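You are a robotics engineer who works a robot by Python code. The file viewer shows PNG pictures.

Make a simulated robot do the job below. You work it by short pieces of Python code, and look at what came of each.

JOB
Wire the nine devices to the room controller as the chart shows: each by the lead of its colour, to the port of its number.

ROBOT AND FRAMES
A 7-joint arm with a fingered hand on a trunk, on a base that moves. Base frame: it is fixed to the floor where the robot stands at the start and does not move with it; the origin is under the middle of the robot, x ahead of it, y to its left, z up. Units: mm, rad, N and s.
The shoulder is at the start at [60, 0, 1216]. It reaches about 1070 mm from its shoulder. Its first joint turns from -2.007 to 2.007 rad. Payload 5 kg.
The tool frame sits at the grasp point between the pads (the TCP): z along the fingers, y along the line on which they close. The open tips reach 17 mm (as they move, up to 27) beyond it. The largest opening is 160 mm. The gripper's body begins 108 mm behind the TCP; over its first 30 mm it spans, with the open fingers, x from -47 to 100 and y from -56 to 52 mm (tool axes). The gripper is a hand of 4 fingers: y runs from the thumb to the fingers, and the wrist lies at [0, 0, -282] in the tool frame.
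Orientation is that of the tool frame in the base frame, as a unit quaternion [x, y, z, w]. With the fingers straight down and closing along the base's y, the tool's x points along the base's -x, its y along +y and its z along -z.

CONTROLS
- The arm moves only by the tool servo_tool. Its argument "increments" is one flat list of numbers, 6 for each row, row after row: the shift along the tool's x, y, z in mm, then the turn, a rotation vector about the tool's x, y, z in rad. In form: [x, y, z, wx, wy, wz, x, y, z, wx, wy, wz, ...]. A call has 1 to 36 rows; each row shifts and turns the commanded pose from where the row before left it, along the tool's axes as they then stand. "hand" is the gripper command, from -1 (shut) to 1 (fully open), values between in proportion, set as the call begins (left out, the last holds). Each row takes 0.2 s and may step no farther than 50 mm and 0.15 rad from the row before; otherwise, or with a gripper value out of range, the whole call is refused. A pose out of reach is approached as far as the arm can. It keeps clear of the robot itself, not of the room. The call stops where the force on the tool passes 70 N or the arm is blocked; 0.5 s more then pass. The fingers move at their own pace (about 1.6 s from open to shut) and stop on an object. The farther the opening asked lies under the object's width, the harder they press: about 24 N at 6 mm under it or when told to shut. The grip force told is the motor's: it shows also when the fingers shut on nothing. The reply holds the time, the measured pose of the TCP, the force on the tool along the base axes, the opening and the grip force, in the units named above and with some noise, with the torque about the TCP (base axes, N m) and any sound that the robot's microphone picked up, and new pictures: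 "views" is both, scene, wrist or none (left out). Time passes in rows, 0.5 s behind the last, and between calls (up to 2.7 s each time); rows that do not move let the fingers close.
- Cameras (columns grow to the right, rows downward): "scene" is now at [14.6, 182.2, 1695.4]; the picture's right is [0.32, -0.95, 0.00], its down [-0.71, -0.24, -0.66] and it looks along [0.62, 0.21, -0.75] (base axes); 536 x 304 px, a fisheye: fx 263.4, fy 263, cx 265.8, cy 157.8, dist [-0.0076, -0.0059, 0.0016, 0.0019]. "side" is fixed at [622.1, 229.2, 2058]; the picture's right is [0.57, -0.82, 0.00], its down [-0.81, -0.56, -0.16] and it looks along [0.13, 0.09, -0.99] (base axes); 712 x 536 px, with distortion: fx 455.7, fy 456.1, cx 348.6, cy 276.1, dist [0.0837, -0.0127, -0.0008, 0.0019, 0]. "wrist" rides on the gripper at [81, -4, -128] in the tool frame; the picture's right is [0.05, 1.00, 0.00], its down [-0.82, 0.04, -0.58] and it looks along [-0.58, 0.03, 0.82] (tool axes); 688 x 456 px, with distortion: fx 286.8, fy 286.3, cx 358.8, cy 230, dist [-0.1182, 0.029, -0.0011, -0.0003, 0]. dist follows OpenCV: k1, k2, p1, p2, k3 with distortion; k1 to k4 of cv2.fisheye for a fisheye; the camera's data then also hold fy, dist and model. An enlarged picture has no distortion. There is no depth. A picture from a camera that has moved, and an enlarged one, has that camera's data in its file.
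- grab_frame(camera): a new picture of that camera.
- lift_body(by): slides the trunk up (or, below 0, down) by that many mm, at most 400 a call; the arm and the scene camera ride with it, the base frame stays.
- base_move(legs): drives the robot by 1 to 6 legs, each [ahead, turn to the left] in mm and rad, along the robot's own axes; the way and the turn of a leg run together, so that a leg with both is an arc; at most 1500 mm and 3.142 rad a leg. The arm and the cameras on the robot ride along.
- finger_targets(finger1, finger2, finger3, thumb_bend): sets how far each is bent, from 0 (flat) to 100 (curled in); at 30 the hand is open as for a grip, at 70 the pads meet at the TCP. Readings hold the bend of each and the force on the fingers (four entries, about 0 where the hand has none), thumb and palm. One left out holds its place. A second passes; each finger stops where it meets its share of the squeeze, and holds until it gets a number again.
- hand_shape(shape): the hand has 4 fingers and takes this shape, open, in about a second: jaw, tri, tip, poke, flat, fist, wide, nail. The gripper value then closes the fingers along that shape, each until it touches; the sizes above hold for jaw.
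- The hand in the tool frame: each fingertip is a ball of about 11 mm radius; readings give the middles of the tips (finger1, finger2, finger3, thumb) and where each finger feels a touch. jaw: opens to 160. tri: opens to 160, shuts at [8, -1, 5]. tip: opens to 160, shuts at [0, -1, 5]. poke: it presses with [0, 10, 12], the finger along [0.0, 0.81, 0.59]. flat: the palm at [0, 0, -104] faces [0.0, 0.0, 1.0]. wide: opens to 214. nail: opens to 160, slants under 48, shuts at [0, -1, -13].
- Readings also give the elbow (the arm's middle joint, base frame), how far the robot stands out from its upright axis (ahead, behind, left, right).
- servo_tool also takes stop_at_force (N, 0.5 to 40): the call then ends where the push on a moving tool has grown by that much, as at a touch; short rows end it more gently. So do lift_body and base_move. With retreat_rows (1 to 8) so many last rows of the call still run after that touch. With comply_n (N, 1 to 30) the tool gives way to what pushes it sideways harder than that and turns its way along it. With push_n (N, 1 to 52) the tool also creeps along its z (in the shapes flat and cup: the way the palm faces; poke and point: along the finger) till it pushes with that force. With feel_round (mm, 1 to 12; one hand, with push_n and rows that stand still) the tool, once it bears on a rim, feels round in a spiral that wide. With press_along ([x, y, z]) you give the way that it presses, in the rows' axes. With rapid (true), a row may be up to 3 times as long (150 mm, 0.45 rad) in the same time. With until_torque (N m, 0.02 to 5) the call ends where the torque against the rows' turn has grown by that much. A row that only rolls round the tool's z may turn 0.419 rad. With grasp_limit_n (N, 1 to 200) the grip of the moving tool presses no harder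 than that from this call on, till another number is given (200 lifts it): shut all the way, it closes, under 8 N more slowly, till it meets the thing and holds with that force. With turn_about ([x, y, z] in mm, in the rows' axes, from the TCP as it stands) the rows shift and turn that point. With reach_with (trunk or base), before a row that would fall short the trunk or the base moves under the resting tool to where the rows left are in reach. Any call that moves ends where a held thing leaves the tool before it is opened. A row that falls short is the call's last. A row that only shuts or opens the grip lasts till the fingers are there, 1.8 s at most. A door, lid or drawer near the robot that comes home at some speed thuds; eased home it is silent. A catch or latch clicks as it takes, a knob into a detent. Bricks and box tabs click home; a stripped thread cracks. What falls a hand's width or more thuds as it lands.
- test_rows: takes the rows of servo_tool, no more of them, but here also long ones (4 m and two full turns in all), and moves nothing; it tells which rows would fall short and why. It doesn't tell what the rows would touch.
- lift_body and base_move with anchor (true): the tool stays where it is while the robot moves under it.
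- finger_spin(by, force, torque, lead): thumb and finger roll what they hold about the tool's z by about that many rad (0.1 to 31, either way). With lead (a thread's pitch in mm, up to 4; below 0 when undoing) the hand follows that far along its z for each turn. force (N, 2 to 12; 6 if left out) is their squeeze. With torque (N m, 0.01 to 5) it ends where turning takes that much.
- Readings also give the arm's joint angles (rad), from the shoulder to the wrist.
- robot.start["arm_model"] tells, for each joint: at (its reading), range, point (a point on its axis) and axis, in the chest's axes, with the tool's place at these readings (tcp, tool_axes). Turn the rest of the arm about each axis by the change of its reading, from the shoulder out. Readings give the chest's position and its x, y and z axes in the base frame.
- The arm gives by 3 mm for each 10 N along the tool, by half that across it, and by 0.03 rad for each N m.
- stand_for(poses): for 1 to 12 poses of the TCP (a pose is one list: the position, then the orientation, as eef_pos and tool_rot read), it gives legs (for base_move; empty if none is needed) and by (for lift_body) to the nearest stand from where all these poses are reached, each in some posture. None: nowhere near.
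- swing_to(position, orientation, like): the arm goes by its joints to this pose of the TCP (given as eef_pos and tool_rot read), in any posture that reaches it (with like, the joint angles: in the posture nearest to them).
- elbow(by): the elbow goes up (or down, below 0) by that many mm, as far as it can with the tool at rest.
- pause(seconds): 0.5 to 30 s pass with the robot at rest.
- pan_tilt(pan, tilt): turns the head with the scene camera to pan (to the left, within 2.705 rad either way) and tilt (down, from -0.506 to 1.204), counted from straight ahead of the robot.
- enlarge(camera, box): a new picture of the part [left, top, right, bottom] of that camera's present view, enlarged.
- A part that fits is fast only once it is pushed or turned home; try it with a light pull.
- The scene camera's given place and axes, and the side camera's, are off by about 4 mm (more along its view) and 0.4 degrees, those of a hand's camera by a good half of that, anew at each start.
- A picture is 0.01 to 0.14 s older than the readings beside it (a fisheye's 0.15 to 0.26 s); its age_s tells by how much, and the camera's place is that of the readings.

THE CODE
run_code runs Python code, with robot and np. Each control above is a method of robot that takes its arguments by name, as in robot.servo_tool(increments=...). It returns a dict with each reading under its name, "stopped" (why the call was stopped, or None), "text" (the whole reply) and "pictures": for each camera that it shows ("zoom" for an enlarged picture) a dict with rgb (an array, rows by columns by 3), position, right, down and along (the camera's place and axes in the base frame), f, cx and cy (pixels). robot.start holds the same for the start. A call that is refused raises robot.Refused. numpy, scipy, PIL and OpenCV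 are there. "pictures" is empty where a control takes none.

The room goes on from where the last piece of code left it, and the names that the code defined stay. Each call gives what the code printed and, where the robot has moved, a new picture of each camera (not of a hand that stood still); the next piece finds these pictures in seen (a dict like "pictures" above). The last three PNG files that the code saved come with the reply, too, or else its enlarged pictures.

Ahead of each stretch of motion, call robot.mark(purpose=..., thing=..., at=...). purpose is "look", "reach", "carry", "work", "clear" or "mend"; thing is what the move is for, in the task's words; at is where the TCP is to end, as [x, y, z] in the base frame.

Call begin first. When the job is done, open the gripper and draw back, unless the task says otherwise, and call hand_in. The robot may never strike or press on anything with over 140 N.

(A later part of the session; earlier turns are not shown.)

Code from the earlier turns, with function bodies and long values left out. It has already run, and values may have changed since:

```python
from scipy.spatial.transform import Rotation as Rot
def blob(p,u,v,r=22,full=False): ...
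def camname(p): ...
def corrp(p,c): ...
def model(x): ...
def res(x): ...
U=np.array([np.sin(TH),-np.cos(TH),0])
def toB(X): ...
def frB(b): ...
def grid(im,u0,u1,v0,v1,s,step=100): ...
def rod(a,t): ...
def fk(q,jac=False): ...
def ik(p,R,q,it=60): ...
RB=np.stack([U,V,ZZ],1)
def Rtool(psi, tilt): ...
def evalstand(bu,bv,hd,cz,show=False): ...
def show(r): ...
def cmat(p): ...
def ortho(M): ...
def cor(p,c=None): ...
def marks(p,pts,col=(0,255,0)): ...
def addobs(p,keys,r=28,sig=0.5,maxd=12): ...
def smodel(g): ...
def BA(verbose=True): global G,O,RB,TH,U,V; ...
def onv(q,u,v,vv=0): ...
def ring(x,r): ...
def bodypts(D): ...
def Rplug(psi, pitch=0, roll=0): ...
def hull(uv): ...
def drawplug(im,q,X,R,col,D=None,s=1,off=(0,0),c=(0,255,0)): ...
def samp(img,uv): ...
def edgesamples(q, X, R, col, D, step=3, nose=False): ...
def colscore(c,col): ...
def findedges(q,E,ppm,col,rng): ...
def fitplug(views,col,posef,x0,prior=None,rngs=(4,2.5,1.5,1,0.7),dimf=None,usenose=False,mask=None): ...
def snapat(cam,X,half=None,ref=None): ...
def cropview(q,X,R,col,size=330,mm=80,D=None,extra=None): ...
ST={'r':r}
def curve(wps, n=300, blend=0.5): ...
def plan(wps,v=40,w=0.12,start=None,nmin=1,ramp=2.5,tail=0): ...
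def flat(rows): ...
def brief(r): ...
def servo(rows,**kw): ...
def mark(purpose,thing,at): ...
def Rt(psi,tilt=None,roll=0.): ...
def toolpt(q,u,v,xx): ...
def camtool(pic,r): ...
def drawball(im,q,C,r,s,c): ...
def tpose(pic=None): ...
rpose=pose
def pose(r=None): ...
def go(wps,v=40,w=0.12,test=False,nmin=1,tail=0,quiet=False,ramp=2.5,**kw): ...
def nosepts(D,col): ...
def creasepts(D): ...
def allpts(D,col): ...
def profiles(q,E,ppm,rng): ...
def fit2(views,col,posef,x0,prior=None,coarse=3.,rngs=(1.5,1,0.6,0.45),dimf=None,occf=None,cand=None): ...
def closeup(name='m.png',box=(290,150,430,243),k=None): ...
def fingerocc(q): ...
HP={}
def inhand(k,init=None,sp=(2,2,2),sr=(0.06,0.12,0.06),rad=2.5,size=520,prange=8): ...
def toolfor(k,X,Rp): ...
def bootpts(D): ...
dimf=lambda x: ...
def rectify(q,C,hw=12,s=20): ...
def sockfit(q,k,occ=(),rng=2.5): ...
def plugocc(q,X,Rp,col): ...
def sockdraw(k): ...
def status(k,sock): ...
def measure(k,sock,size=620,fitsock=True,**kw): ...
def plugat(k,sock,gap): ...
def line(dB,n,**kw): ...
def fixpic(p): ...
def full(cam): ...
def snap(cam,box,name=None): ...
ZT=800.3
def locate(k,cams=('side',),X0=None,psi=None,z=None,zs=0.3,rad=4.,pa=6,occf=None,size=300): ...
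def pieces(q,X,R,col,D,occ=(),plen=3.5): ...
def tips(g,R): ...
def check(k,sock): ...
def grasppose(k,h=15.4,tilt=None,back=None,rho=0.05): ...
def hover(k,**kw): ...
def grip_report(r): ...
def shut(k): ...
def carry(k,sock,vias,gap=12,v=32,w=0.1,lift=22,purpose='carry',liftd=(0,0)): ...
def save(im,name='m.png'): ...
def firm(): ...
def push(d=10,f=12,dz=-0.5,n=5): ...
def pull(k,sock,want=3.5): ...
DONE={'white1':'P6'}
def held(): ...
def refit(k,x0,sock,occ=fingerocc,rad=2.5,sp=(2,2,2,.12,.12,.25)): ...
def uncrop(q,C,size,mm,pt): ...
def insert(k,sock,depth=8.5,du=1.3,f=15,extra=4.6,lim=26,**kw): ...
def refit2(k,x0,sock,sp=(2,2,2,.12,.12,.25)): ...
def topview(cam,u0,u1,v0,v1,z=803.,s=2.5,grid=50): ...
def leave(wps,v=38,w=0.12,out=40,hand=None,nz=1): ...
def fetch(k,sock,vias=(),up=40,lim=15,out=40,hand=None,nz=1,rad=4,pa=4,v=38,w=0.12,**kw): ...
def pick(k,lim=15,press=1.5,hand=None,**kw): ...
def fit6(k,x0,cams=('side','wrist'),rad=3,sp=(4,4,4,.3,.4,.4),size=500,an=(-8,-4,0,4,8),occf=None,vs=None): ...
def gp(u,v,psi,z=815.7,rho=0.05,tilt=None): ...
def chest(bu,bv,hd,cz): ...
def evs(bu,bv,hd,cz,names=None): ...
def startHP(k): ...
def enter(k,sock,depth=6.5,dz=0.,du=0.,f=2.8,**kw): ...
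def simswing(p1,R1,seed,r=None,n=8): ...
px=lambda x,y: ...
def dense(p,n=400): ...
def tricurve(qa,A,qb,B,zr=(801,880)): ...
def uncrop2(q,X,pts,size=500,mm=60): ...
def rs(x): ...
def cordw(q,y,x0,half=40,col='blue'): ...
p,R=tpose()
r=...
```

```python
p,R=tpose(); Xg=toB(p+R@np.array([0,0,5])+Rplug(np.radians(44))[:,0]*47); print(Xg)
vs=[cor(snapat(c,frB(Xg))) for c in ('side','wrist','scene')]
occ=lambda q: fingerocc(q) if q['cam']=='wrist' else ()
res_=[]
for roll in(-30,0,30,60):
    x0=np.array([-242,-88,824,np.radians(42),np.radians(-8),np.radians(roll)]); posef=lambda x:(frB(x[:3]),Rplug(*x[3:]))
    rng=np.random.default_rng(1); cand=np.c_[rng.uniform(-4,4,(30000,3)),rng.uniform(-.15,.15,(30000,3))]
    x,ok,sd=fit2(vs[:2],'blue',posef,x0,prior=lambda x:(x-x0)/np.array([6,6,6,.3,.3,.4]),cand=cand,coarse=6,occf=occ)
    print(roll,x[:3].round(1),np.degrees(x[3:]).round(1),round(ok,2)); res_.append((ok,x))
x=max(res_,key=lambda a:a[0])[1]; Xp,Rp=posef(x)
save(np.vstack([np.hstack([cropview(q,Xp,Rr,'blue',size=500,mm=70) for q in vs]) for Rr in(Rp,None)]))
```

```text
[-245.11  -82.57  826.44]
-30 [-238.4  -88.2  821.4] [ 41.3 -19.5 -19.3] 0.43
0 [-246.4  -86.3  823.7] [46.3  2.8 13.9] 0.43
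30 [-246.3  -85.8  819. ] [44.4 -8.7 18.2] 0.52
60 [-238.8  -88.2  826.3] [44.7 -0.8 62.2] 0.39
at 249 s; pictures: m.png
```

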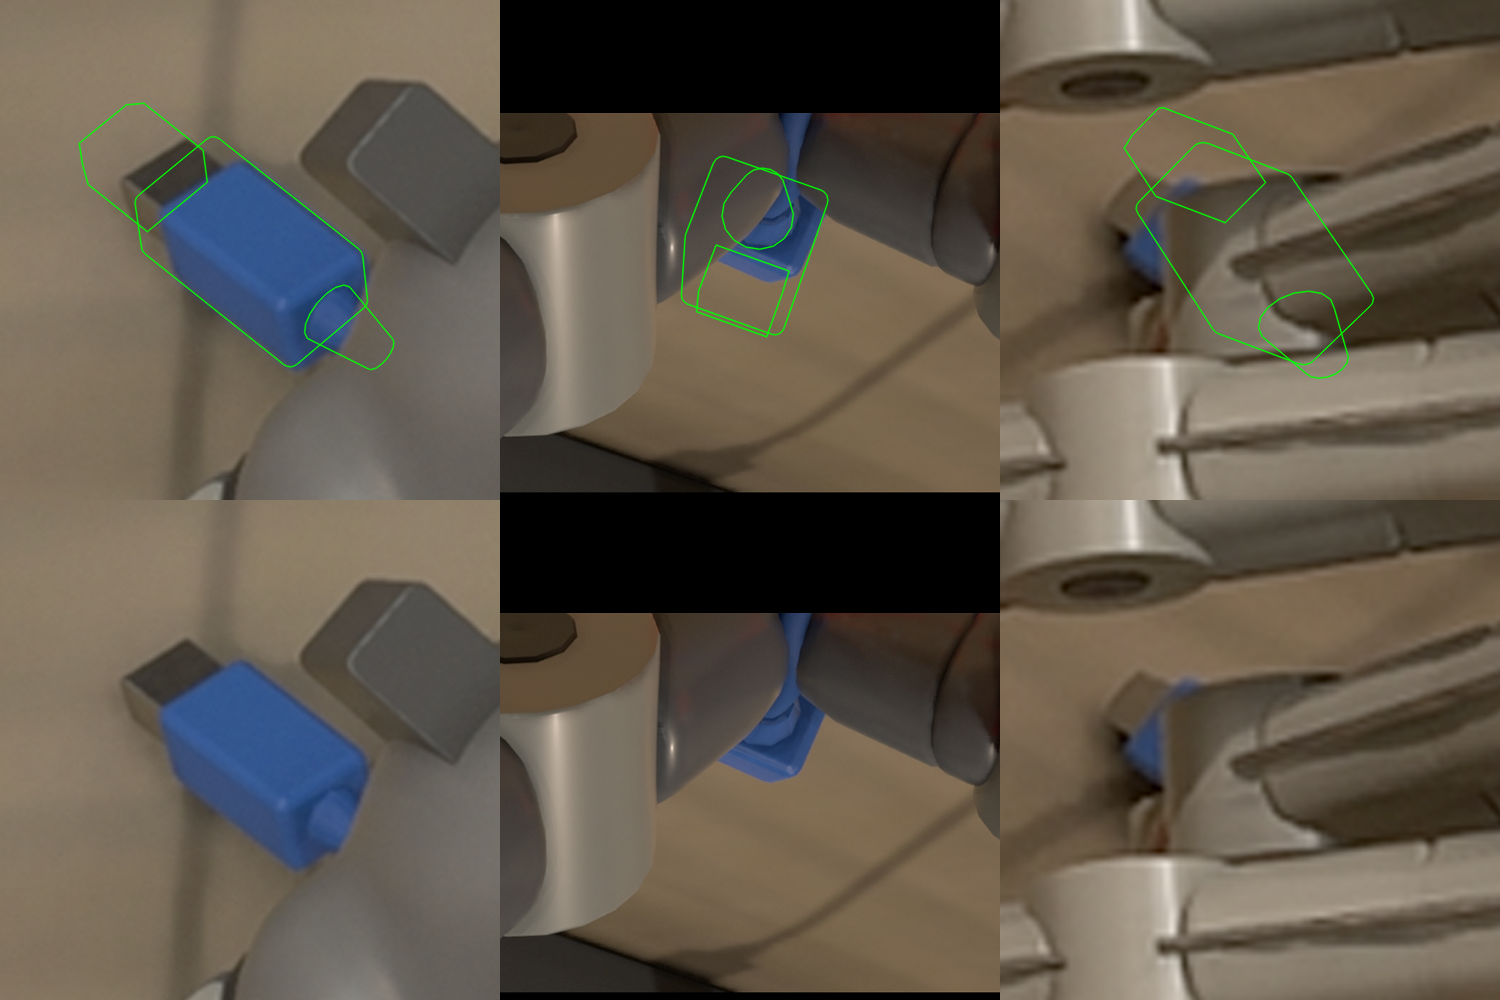

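```python
r=go([(frB([-210,-117,829]),Rt(np.radians(28),np.radians(27),0))],v=10,w=0.07,tail=0,test=True)
r=servo(np.zeros((3,6)),hand=-0.6,grasp_limit_n=200); brief(r)
q=closeup('a.png',(260,130,460,263))
save(topview('side',-380,-80,-280,0,s=3),'b.png')
```

```text
t=250.7 tcpB=[-208.3  -117.66  830.3 ] F_B=[-0.26 -0.3   0.2 ] w=123.9 gf=0.1 ff=[0.1, 0.0, 0.0, 0.1, 0.0, 0.0] q=[ 1.15  0.59  1.11  1.83 -0.97  0.74 -1.43] stop=None
   > joints allow a turn about the tool's z of: [6.109, -1.745]
   err [ 1.64 -0.58  1.35] [ 7.86 -3.11 18.16] rows 7 eef-cam [ 0.07 -0.08 -0.05]
t=252.3 tcpB=[-209.07 -118.71  830.9 ] F_B=[-1.18  0.63  0.6 ] w=32.2 gf=0.0 ff=[0.1, 0.0, 0.1, 0.1, 0.1, 0.0] q=[ 1.15  0.59  1.11  1.83 -0.97  0.74 -1.43] stop=None
   > mean force: [0.24, -0.05, -0.2]
   > joints allow a turn about the tool's z of: [6.109, -1.745]
at 252 s; pictures: scene, wrist, side, a.png, b.png
```

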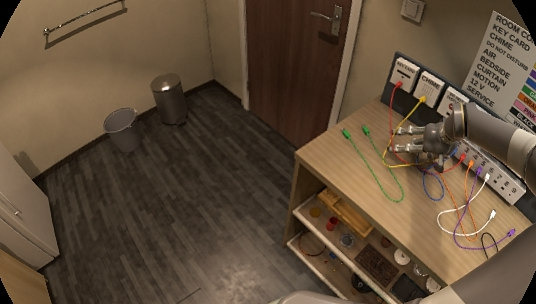

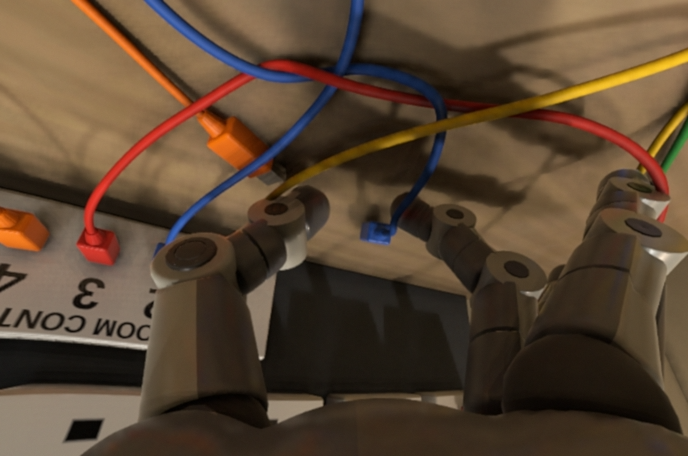

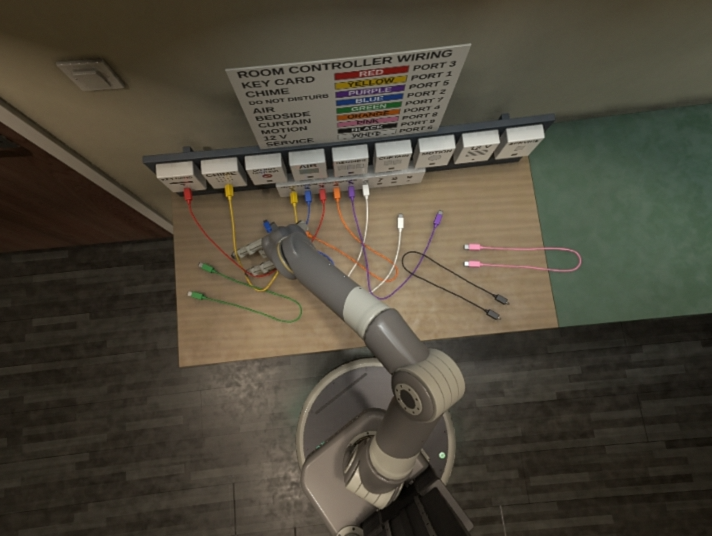

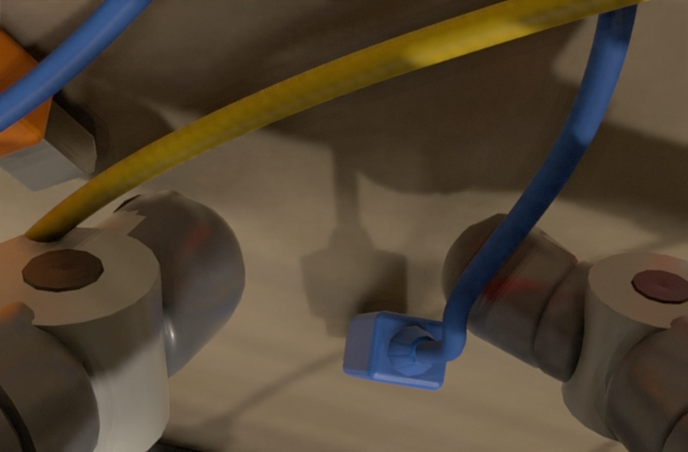

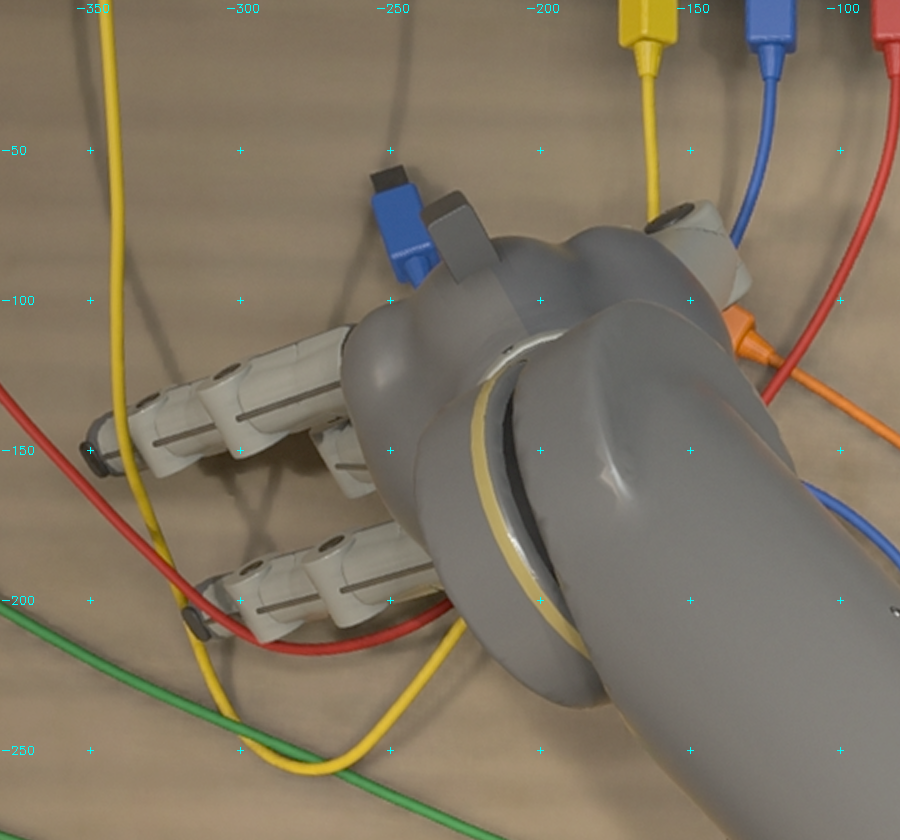

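```python
X0=frB([-244,-80,818]); vs=[cor(snapat(c,X0)) for c in ('side','wrist')]
res_=[]
for pit in(-22,-32):
    x0=np.array([-245,-79,818,np.radians(17),np.radians(pit),np.radians(8)]); posef=lambda x:(frB(x[:3]),Rplug(*x[3:]))
    rng=np.random.default_rng(1); cand=np.c_[rng.uniform(-4,4,(30000,3)),rng.uniform(-.12,.12,(30000,3))]
    x,ok,sd=fit2(vs,'blue',posef,x0,prior=lambda x:(x-x0)/np.array([6,6,6,.3,.3,.4]),cand=cand,coarse=6,occf=occ)
    print(x[:3].round(1),np.degrees(x[3:]).round(1),round(ok,2)); res_.append((ok,x))
XB=max(res_,key=lambda a:a[0])[1]; Xp,Rp=posef(XB)
save(np.hstack([cropview(q,Xp,Rp,'blue',size=600,mm=60) for q in vs]))
print('nose low',(Xp+np.array([[26.5,a*5.85,-3.85] for a in(1,-1)])@Rp.T)[:,2]-ZT)
```

```text
[-242.7  -82.   817. ] [ 19.5 -25.    4.4] 0.77
[-242.6  -82.   817.1] [ 19.5 -25.2   3.7] 0.69
nose low [2.43 1.61]
at 252 s; pictures: m.png
```

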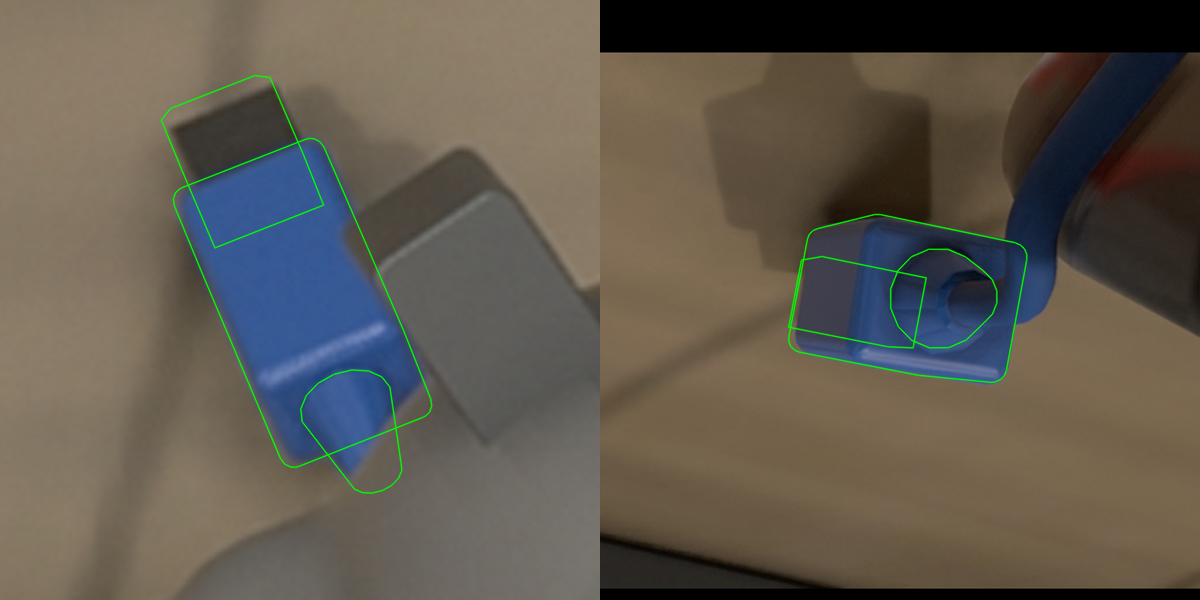

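```python
def sidegrasp(X,Rp,tilt=40,back=9.5,up=2.0):
    R=Rp@Rplug(0).T@Rt(0,np.radians(tilt),0.); c=X-back*Rp[:,0]+up*Rp[:,2]; return c-R@np.array([0,-1.3,3.8]),R
g,R=sidegrasp(Xp,Rp); print(toB(g),tips(g,R))
mark('mend','blue lead, plug for AIR',g)
p,R0=tpose()
r=go([((p+g)/2+[0,0,6]-4*U,Rot.from_rotvec(0.5*Rot.from_matrix(R@R0.T).as_rotvec()).as_matrix()@R0),(g,R)],v=8,w=0.05,tail=1,test=True,grasp_limit_n=20)
p,R=tpose(); HP['blue1']=(R.T@(Xp-p),R.T@Rp); im=inhand('blue1',rad=5,sp=(2,4,4),sr=(0.15,0.15,0.15)); save(im)
q=closeup('a.png',(260,130,460,263))
```

```text
[-240.65  -90.53  826.58] {'f1': array([-348.67, -159.22,  842.03]), 'f3': array([-365.16, -103.63,  857.44]), 'cam': array([-197.83, -207.5 ,  905.01])}
t=254.4 tcpB=[-239.33  -89.5   826.3 ] F_B=[-0.7  -0.19 -0.8 ] w=32.0 gf=0.2 ff=[0.0, 0.0, 0.1, 0.0, 0.0, 0.1] q=[ 0.87  0.73  0.96  1.48 -0.97  1.15 -1.45] stop=None
   > joints allow a turn about the tool's z of: [6.283, -1.571]
   err [ 1.16  1.05 -0.27] [-0.65  1.21 -1.66] rows 10 eef-cam [ 0.15 -0.02 -0.01]
blue1 in hand [-6.99  1.82 16.36] d [ 4.59  1.68 -3.01] [-4.15 -6.7   0.59] ok 0.89 sd [0.51 0.03 0.18] [0.31 0.22 0.15] | B [-245.46  -79.87  812.47] yaw,pitch,roll [ 19.78 -18.3    0.38]
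at 254 s; pictures: scene, wrist, side, m.png, a.png
```

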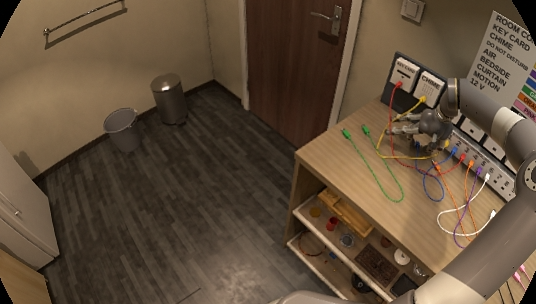

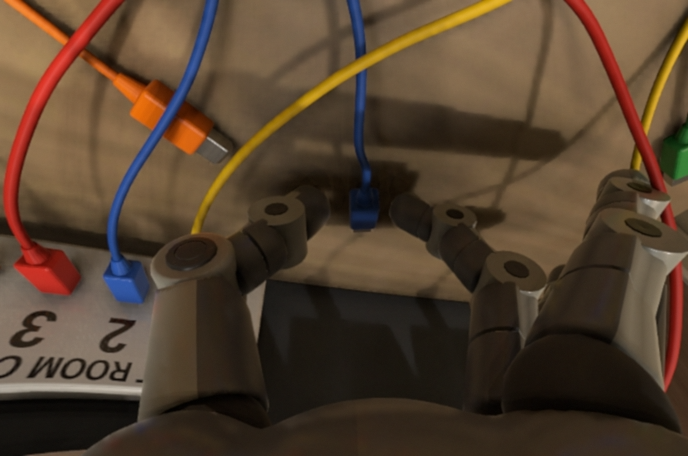

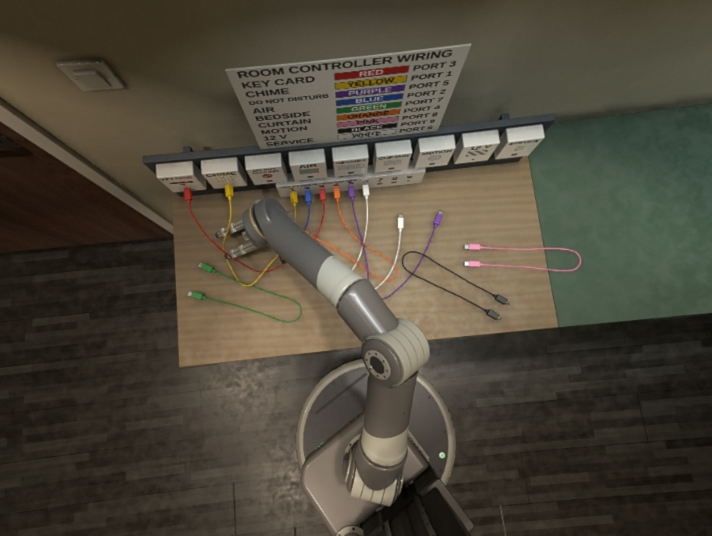

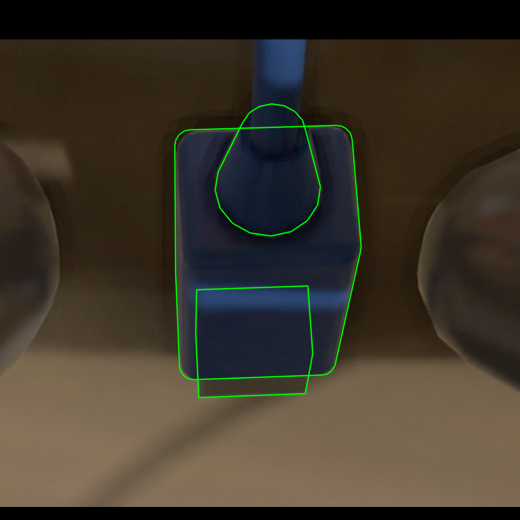

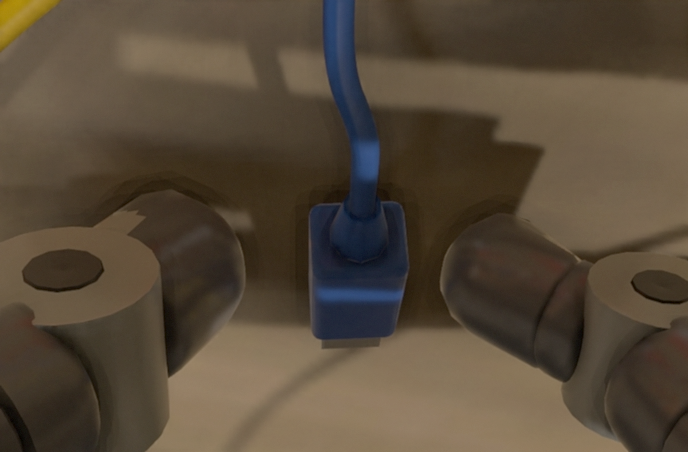

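```python
Xp,Rp=ST['plug']; g,R=sidegrasp(Xp,Rp,tilt=33.5,back=10.5,up=2.3); print(toB(g))
r=go([(g,R)],v=3,w=0.03,ramp=1,tail=1)
r=robot.finger_targets(finger1=0,finger2=76,finger3=0,thumb_bend=75); ST['r']=r; brief(r); print(r['fingertips']); grip_report(r)
p,R=tpose(); HP['blue1']=(R.T@(Xp-p),R.T@Rp); im=inhand('blue1',rad=3,sp=(2,3,3),sr=(0.1,0.1,0.1)); save(im)
```

```text
[-243.18  -89.94  821.62]
t=255.6 tcpB=[-245.21  -90.62  819.9 ] F_B=[0.19 0.37 0.7 ] w=32.0 gf=0.2 ff=[0.1, 0.0, 0.0, 0.1, 0.0, 0.0] q=[ 0.82  0.72  0.93  1.49 -1.02  1.16 -1.45] stop=None
   > joints allow a turn about the tool's z of: [6.283, -1.571]
   err [-1.89 -0.47 -1.65] [-3.55  1.48 -0.52] rows 5 eef-cam [-0.14 -0.21 -0.07]
t=256.8 tcpB=[-245.35  -90.63  820.1 ] F_B=[1.06 0.   0.8 ] w=128.4 gf=10.8 ff=[0.0, 10.6, 0.1, 0.0, 10.8, 0.0] q=[ 0.82  0.72  0.93  1.49 -1.02  1.16 -1.45] stop=None
   > mean force: [0.77, 0.37, 0.47]
   > touch: [-, [0.4, 13.4, 4.8], -, [-0.4, -3.2, 4.0]]
[[30.0, 126.4, -16.1], [-0.5, 20.6, 5.5], [-30.2, 126.1, -15.9], [0.0, -12.3, 3.8]]
   contact below ball centres [-0.4, 0.0]
blue1 in hand [-7.33 -5.76  9.36] d [-0.65 -2.39  0.31] [4.04 0.73 0.33] ok 0.5 sd [1.32 0.2  0.59] [1.47 0.49 0.92] | B [-243.03  -79.56  812.95] yaw,pitch,roll [ 20.17 -19.01   4.55]
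at 257 s; pictures: scene, wrist, side, m.png
```

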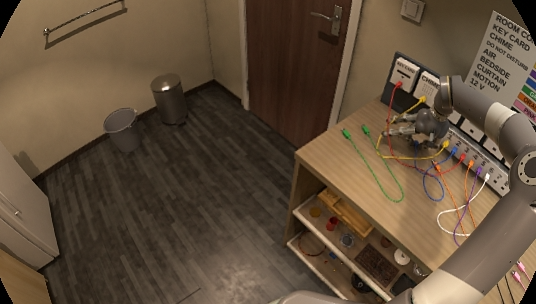

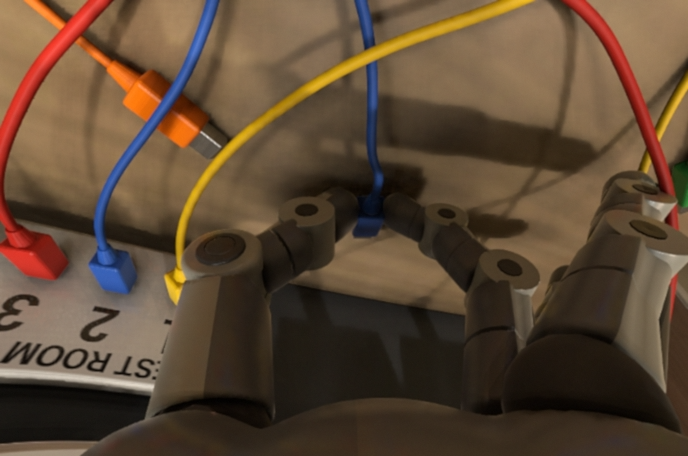

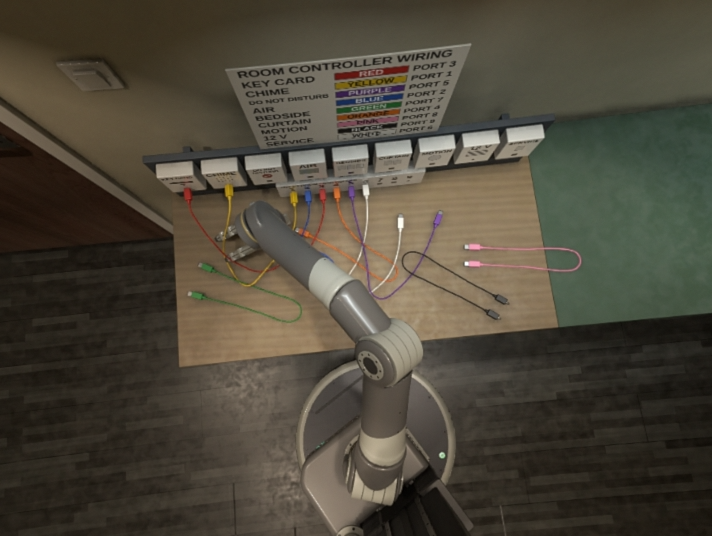

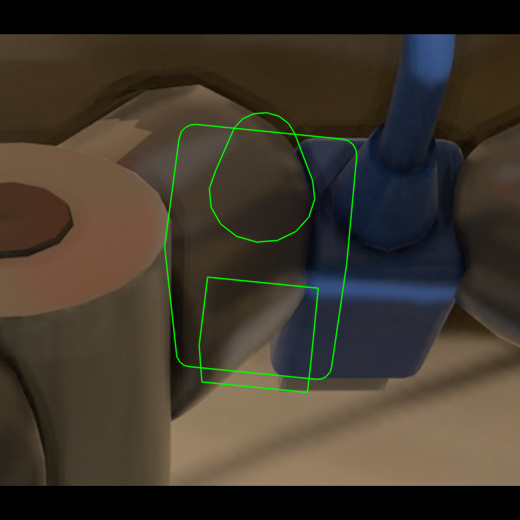

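```python
h0=HP['blue1']; p,R=tpose(); HP['blue1']=(np.array([h0[0][0],4.0,h0[0][2]]),R.T@Rplug(np.radians(13),np.radians(-18),0))
im=inhand('blue1',rad=3,sp=(2,3,3),sr=(0.1,0.1,0.1)); save(im,'a.png')
im=carry('blue1','D4',vias=[(-215,-88,862,12),(-160,-88,908,5),(-110,-68,942,0)],v=26,w=0.09,lift=20,liftd=(8,-3),purpose='mend')
save(im); print(held())
```

```text
blue1 in hand [-7.04  3.76  8.59] d [-0.63 -0.3   0.49] [-5.55  1.16  1.86] ok 0.96 sd [0.75 0.19 0.35] [0.59 0.25 0.3 ] | B [-251.83  -83.21  813.69] yaw,pitch,roll [ 14.91 -19.24  -4.94]
t=260.0 tcpB=[-97.69 -52.28 947.9 ] F_B=[-0.09  0.21  0.6 ] w=128.3 gf=10.0 ff=[0.0, 10.7, 0.0, 0.0, 10.6, 0.1] q=[ 1.29  0.45  1.1   1.67 -0.86  0.81 -1.28] stop=None
   > touch: [-, [-0.2, 14.0, 5.2], -, [-0.2, -2.2, 4.3]]
   > joints allow a turn about the tool's z of: [4.712, -1.92]
   err [ 1.55 -0.59  0.65] [-0.41 -1.52 -2.52] rows 14 eef-cam [-0.04  0.01  0.01]
[[30.0, 126.4, -16.1], [-0.5, 20.6, 5.5], [-30.2, 126.1, -15.9], [-0.2, -11.6, 2.0]]
   contact below ball centres [0.4, 1.3]
blue1 in hand [-9.05  4.43 11.51] d [ 3.23  1.02 -1.21] [ 0.58 -0.8   0.94] ok 0.95 sd [0.7  0.18 0.29] [0.53 0.22 0.29] | B [-103.44  -38.76  943.85] yaw,pitch,roll [0.79 0.78 0.48]
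   socket offset [-0.6 -0.6] 0.77 0.6
   nose tip vs socket (u,v,z) [ 0.78 -9.38 -0.58]
True
at 261 s; pictures: scene, wrist, side, a.png, m.png
```

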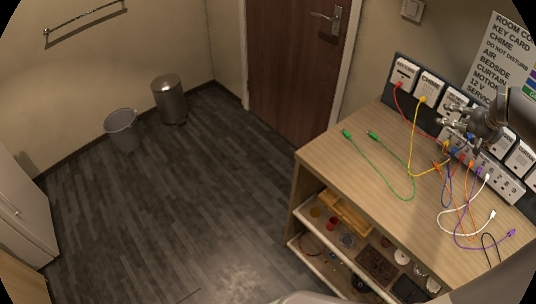

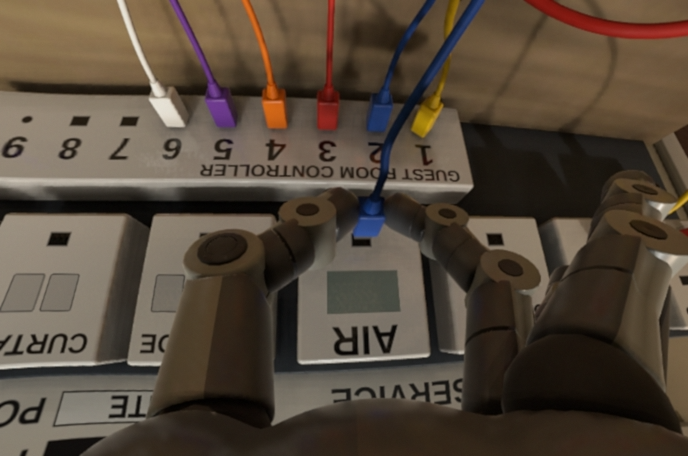

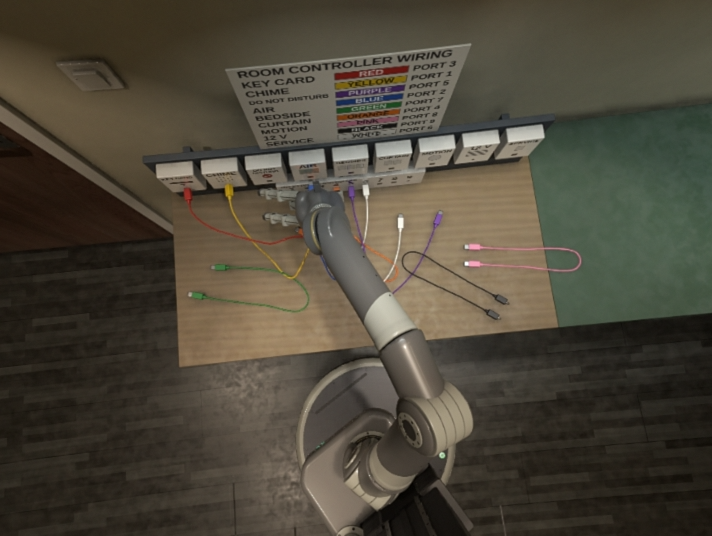

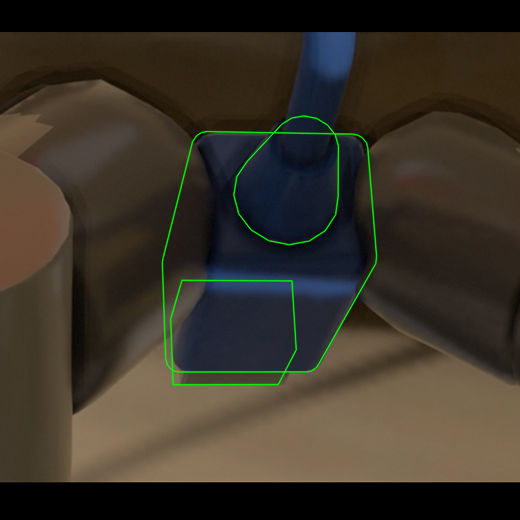

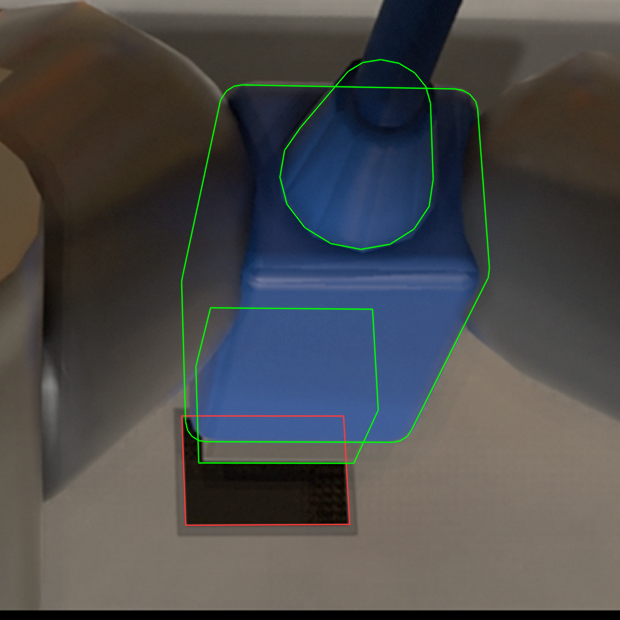

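```python
ok=insert('blue1','D4',du=0.4,depth=9,extra=6); print(ok)
if ok: print(pull('blue1','D4',want=6)); DONE['blue1']='D4'
```

```text
t=265.5 tcpB=[-99.14 -35.65 949.  ] F_B=[ 1.06 -3.97 -0.1 ] w=128.3 gf=11.2 ff=[0.0, 10.7, 0.0, 0.0, 11.6, 0.0] q=[ 1.21  0.49  1.05  1.59 -0.9   0.87 -1.29] stop=None
   > touch: [-, [0.8, 13.9, 4.5], -, [0.2, -2.1, 4.1]]
   > joints allow a turn about the tool's z of: [4.712, -1.745]
   err [-0.45 -1.79 -0.15] [ 1.83 -2.5   4.77] rows 8 eef-cam [0.35 0.11 0.05]
blue1 in hand [-8.21  4.22 10.64] d [-1.16 -0.3   0.24] [ 0.62 -0.34 -0.87] ok 0.79 sd [0.65 0.15 0.27] [0.53 0.25 0.31] | B [-104.83  -23.33  944.93] yaw,pitch,roll [-0.6   0.44  0.48]
   nose tip vs socket (u,v,z) [0.09 6.05 0.33]
   contact below ball centres [-0.0, 1.4]
   nose tip vs socket (u,v,z) [0.09 6.05 0.33]
t=267.0 tcpB=[-98.41 -33.9  949.  ] F_B=[ 1.67 -1.58 -0.9 ] w=125.9 gf=12.1 ff=[0.0, 10.7, 0.0, 0.0, 12.3, 0.0] q=[ 1.21  0.5   1.05  1.59 -0.9   0.87 -1.28] stop=None
   > mean force: [-1.52, -2.71, -0.86]
   > touch: [-, [-0.4, 16.3, 4.7], -, [-0.7, 0.0, 3.8]]
   contact below ball centres [-0.8, 0.5]
t=268.3 tcpB=[-99.48 -26.75 948.9 ] F_B=[  4.26 -14.3   -0.6 ] w=125.4 gf=14.1 ff=[0.0, 11.3, 0.0, 0.1, 16.8, 0.1] q=[ 1.19  0.52  1.03  1.55 -0.92  0.9  -1.3 ] stop=None
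   > touch: [-, [1.3, 15.4, 3.7], -, [-0.9, 0.0, 2.3]]
   > joints allow a turn about the tool's z of: [4.712, -1.745]
   > heard: snap
   contact below ball centres [0.8, -0.9]
[[30.0, 126.4, -16.1], [0.0, 23.7, 4.2], [-30.2, 126.1, -15.9], [0.2, -10.0, 1.9]]
blue1 in hand [-7.47  6.    9.47] d [-1.4   1.64  0.66] [-2.3  -0.04 -4.08] ok 0.7 sd [0.67 0.18 0.3 ] [0.66 0.29 0.35] | B [-106.36  -15.84  945.38] yaw,pitch,roll [-4.72  0.2  -1.58]
   nose tip vs socket (u,v,z) [ 0.64 13.44  0.65]
True
t=269.6 tcpB=[-99.1  -28.14 948.8 ] F_B=[ 1.9   3.25 -0.5 ] w=125.6 gf=11.7 ff=[0.0, 10.4, 0.1, 0.1, 12.3, 0.0] q=[ 1.2   0.51  1.03  1.57 -0.91  0.88 -1.28] stop=None
   > mean force: [4.07, -0.49, -1.02]
   > touch: [-, [1.0, 15.8, 3.0], -, [-1.3, 0.4, 3.2]]
   > joints allow a turn about the tool's z of: [4.712, -1.745]
   PULL 2.8 N, moved -1.4
True
at 270 s; pictures: scene, wrist, side, m.png
```

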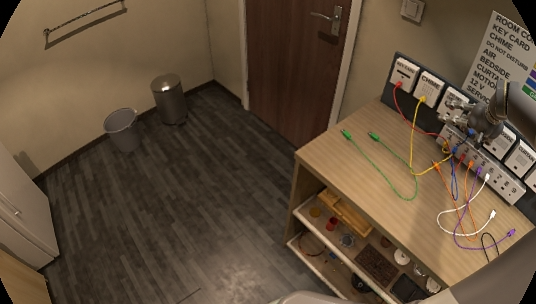

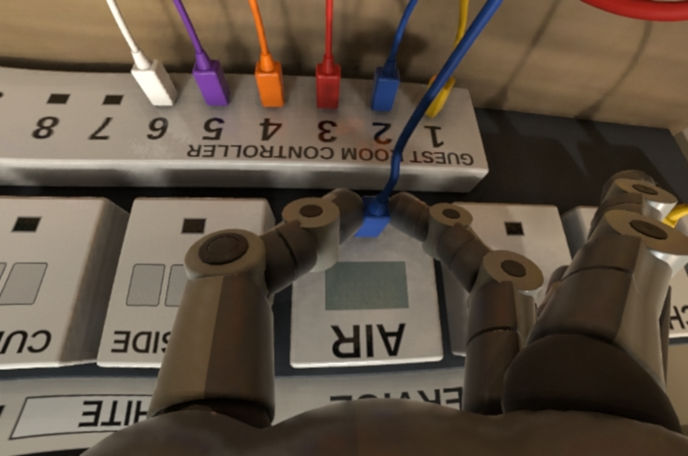

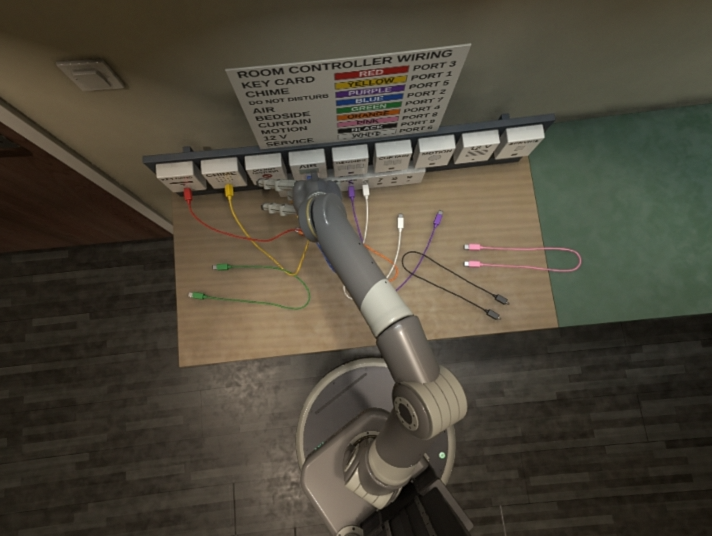

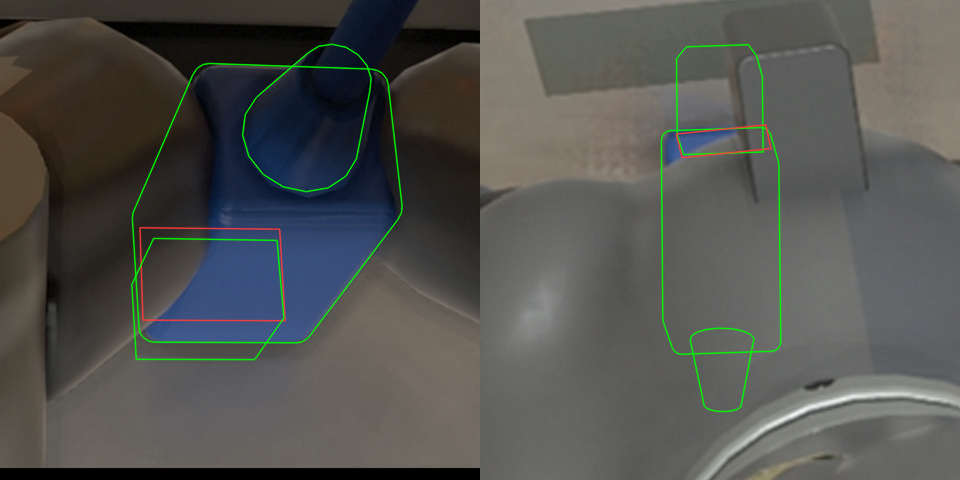

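```python
im=locate('purple1',('side',),rad=4,pa=6,size=500); save(im)
save(topview('side',-500,-50,-420,0,s=2.4),'a.png'); save(topview('scene',-500,100,-420,0,s=2.4),'b.png')
print(tips(*grasppose('purple1',rho=0.065)))
```

```text
purple1 [ 235.76 -109.78  806.99] -18.5 moved [-3.12  5.22  0.01] ok 0.46
{'f1': array([ 101.75, -119.36,  813.65]), 'f3': array([115.31, -71.76, 847.56]), 'cam': array([ 189.73, -260.15,  852.21])}
at 270 s; pictures: m.png, a.png, b.png
```

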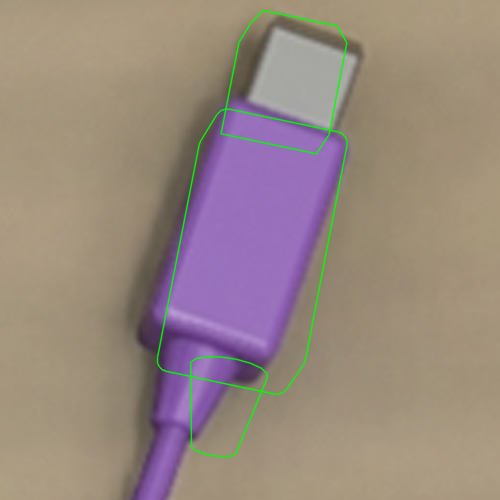

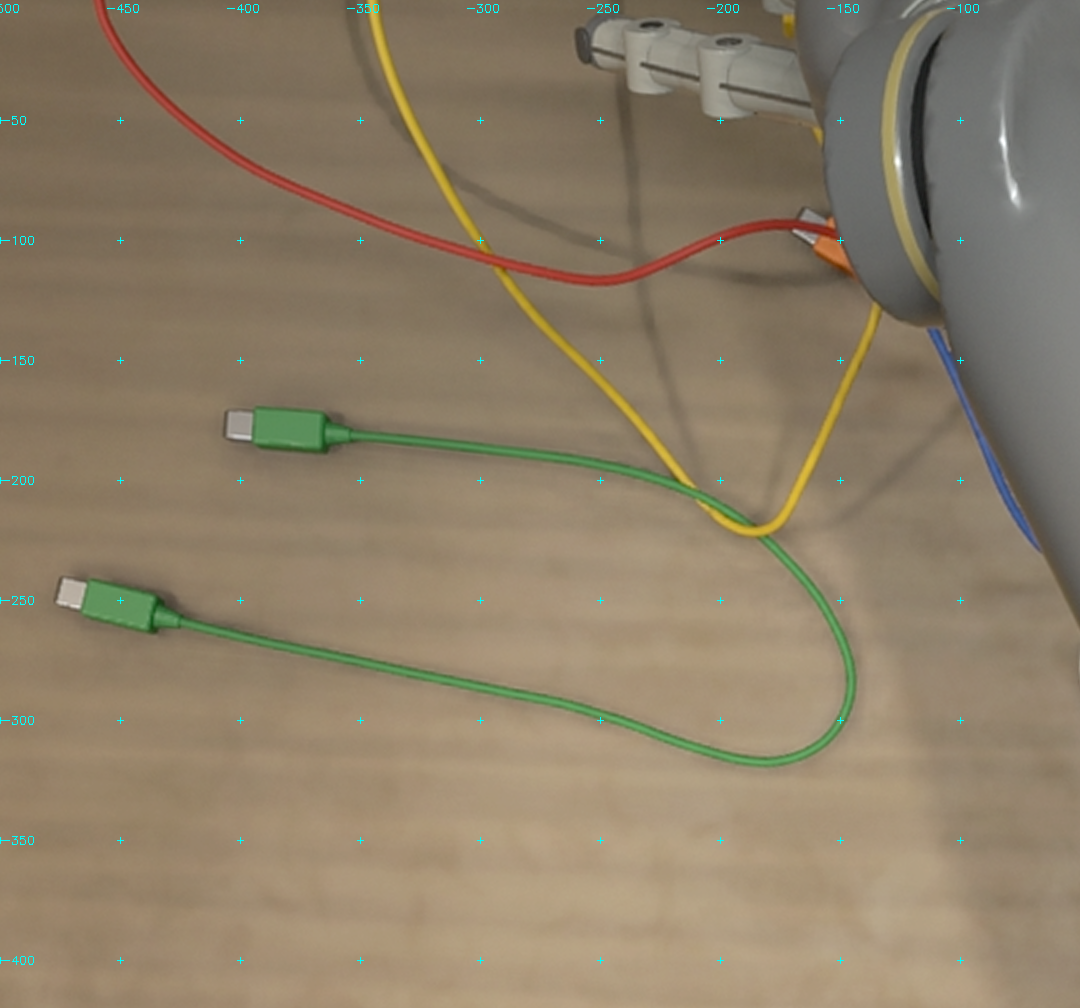

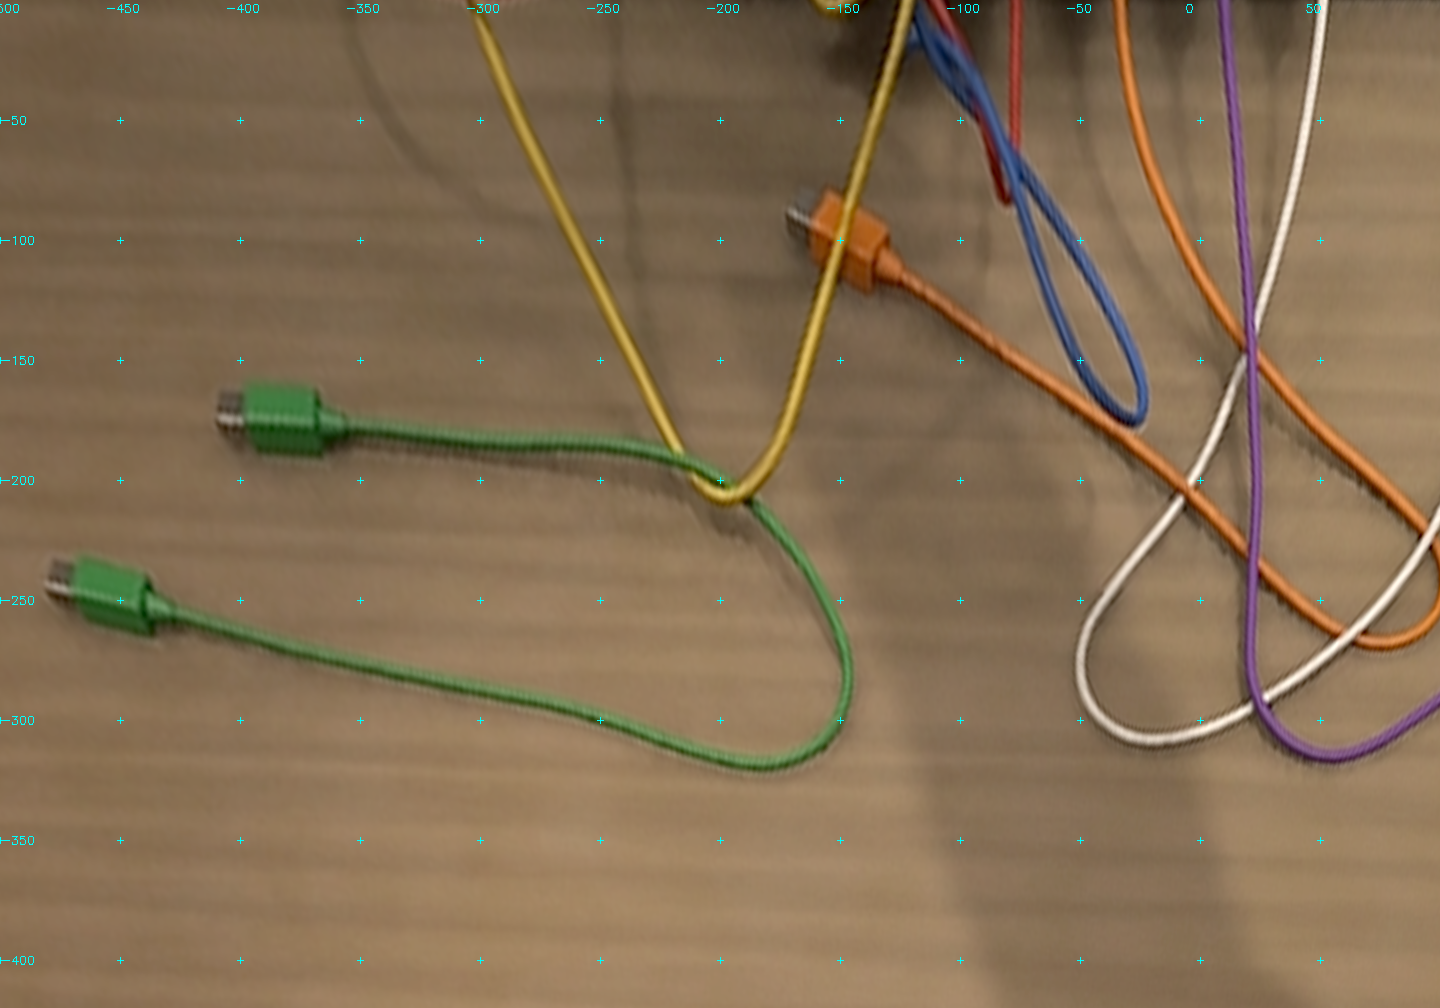

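```python
Rh=Rt(np.radians(-10),np.radians(4),0.)
H0=frB([-146,-272,ZT+22.0])
path=[(frB([-100,-325,822]),Rt(np.radians(-25),np.radians(4),0.)),(frB([0,-378,822]),Rt(np.radians(-20),np.radians(4),0.)),(frB([120,-400,822]),Rt(np.radians(-10),np.radians(4),0.)),(frB([250,-408,822]),Rt(np.radians(-5),np.radians(4),0.))]
p,R0=rpose(); wps=[(frB([-120,-190,965]),Rt(np.radians(-5),np.radians(18),0)),(H0+[0,0,60],Rh),(H0+[0,0,18],Rh)]
go([(p-R0[:,2]*40+[0,0,5],R0)]+wps+[(H0,Rh)]+path,v=49,test='only')
if 'every row is in reach' in ST['test']['text']:
    mark('work','green lead, draw it clear of the yellow loop',path[-1][0])
    r=leave(wps,hand=-0.52,nz=2)
    c=full('wrist'); save(np.clip(255*(c['rgb']/255.)**0.75,0,255).astype(np.uint8),'c.png')
    q=closeup('a.png',(260,110,460,243))
```

```text
19 every row is in reach
fingertips at the last pose, as now bent (base frame): [[749.0, 116.0, 837.0], [834.0, 52.0, 817.0], [797.0, 151.0, 841.0], [853.0, 24.0, 821.0]]
t=273.6 tcpB=[-148.25 -274.5   840.5 ] F_B=[ 0.36 -0.05  0.4 ] w=38.9 gf=0.1 ff=[0.0, 0.0, 0.0, 0.0, 0.0, 0.1] q=[ 1.25  0.31  1.14  1.97 -0.71  1.19 -1.11] stop=None
   > joints allow a turn about the tool's z of: [4.363, -2.094]
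   err [-2.25 -2.5   0.2 ]
at 274 s; pictures: scene, wrist, side, c.png, a.png
```

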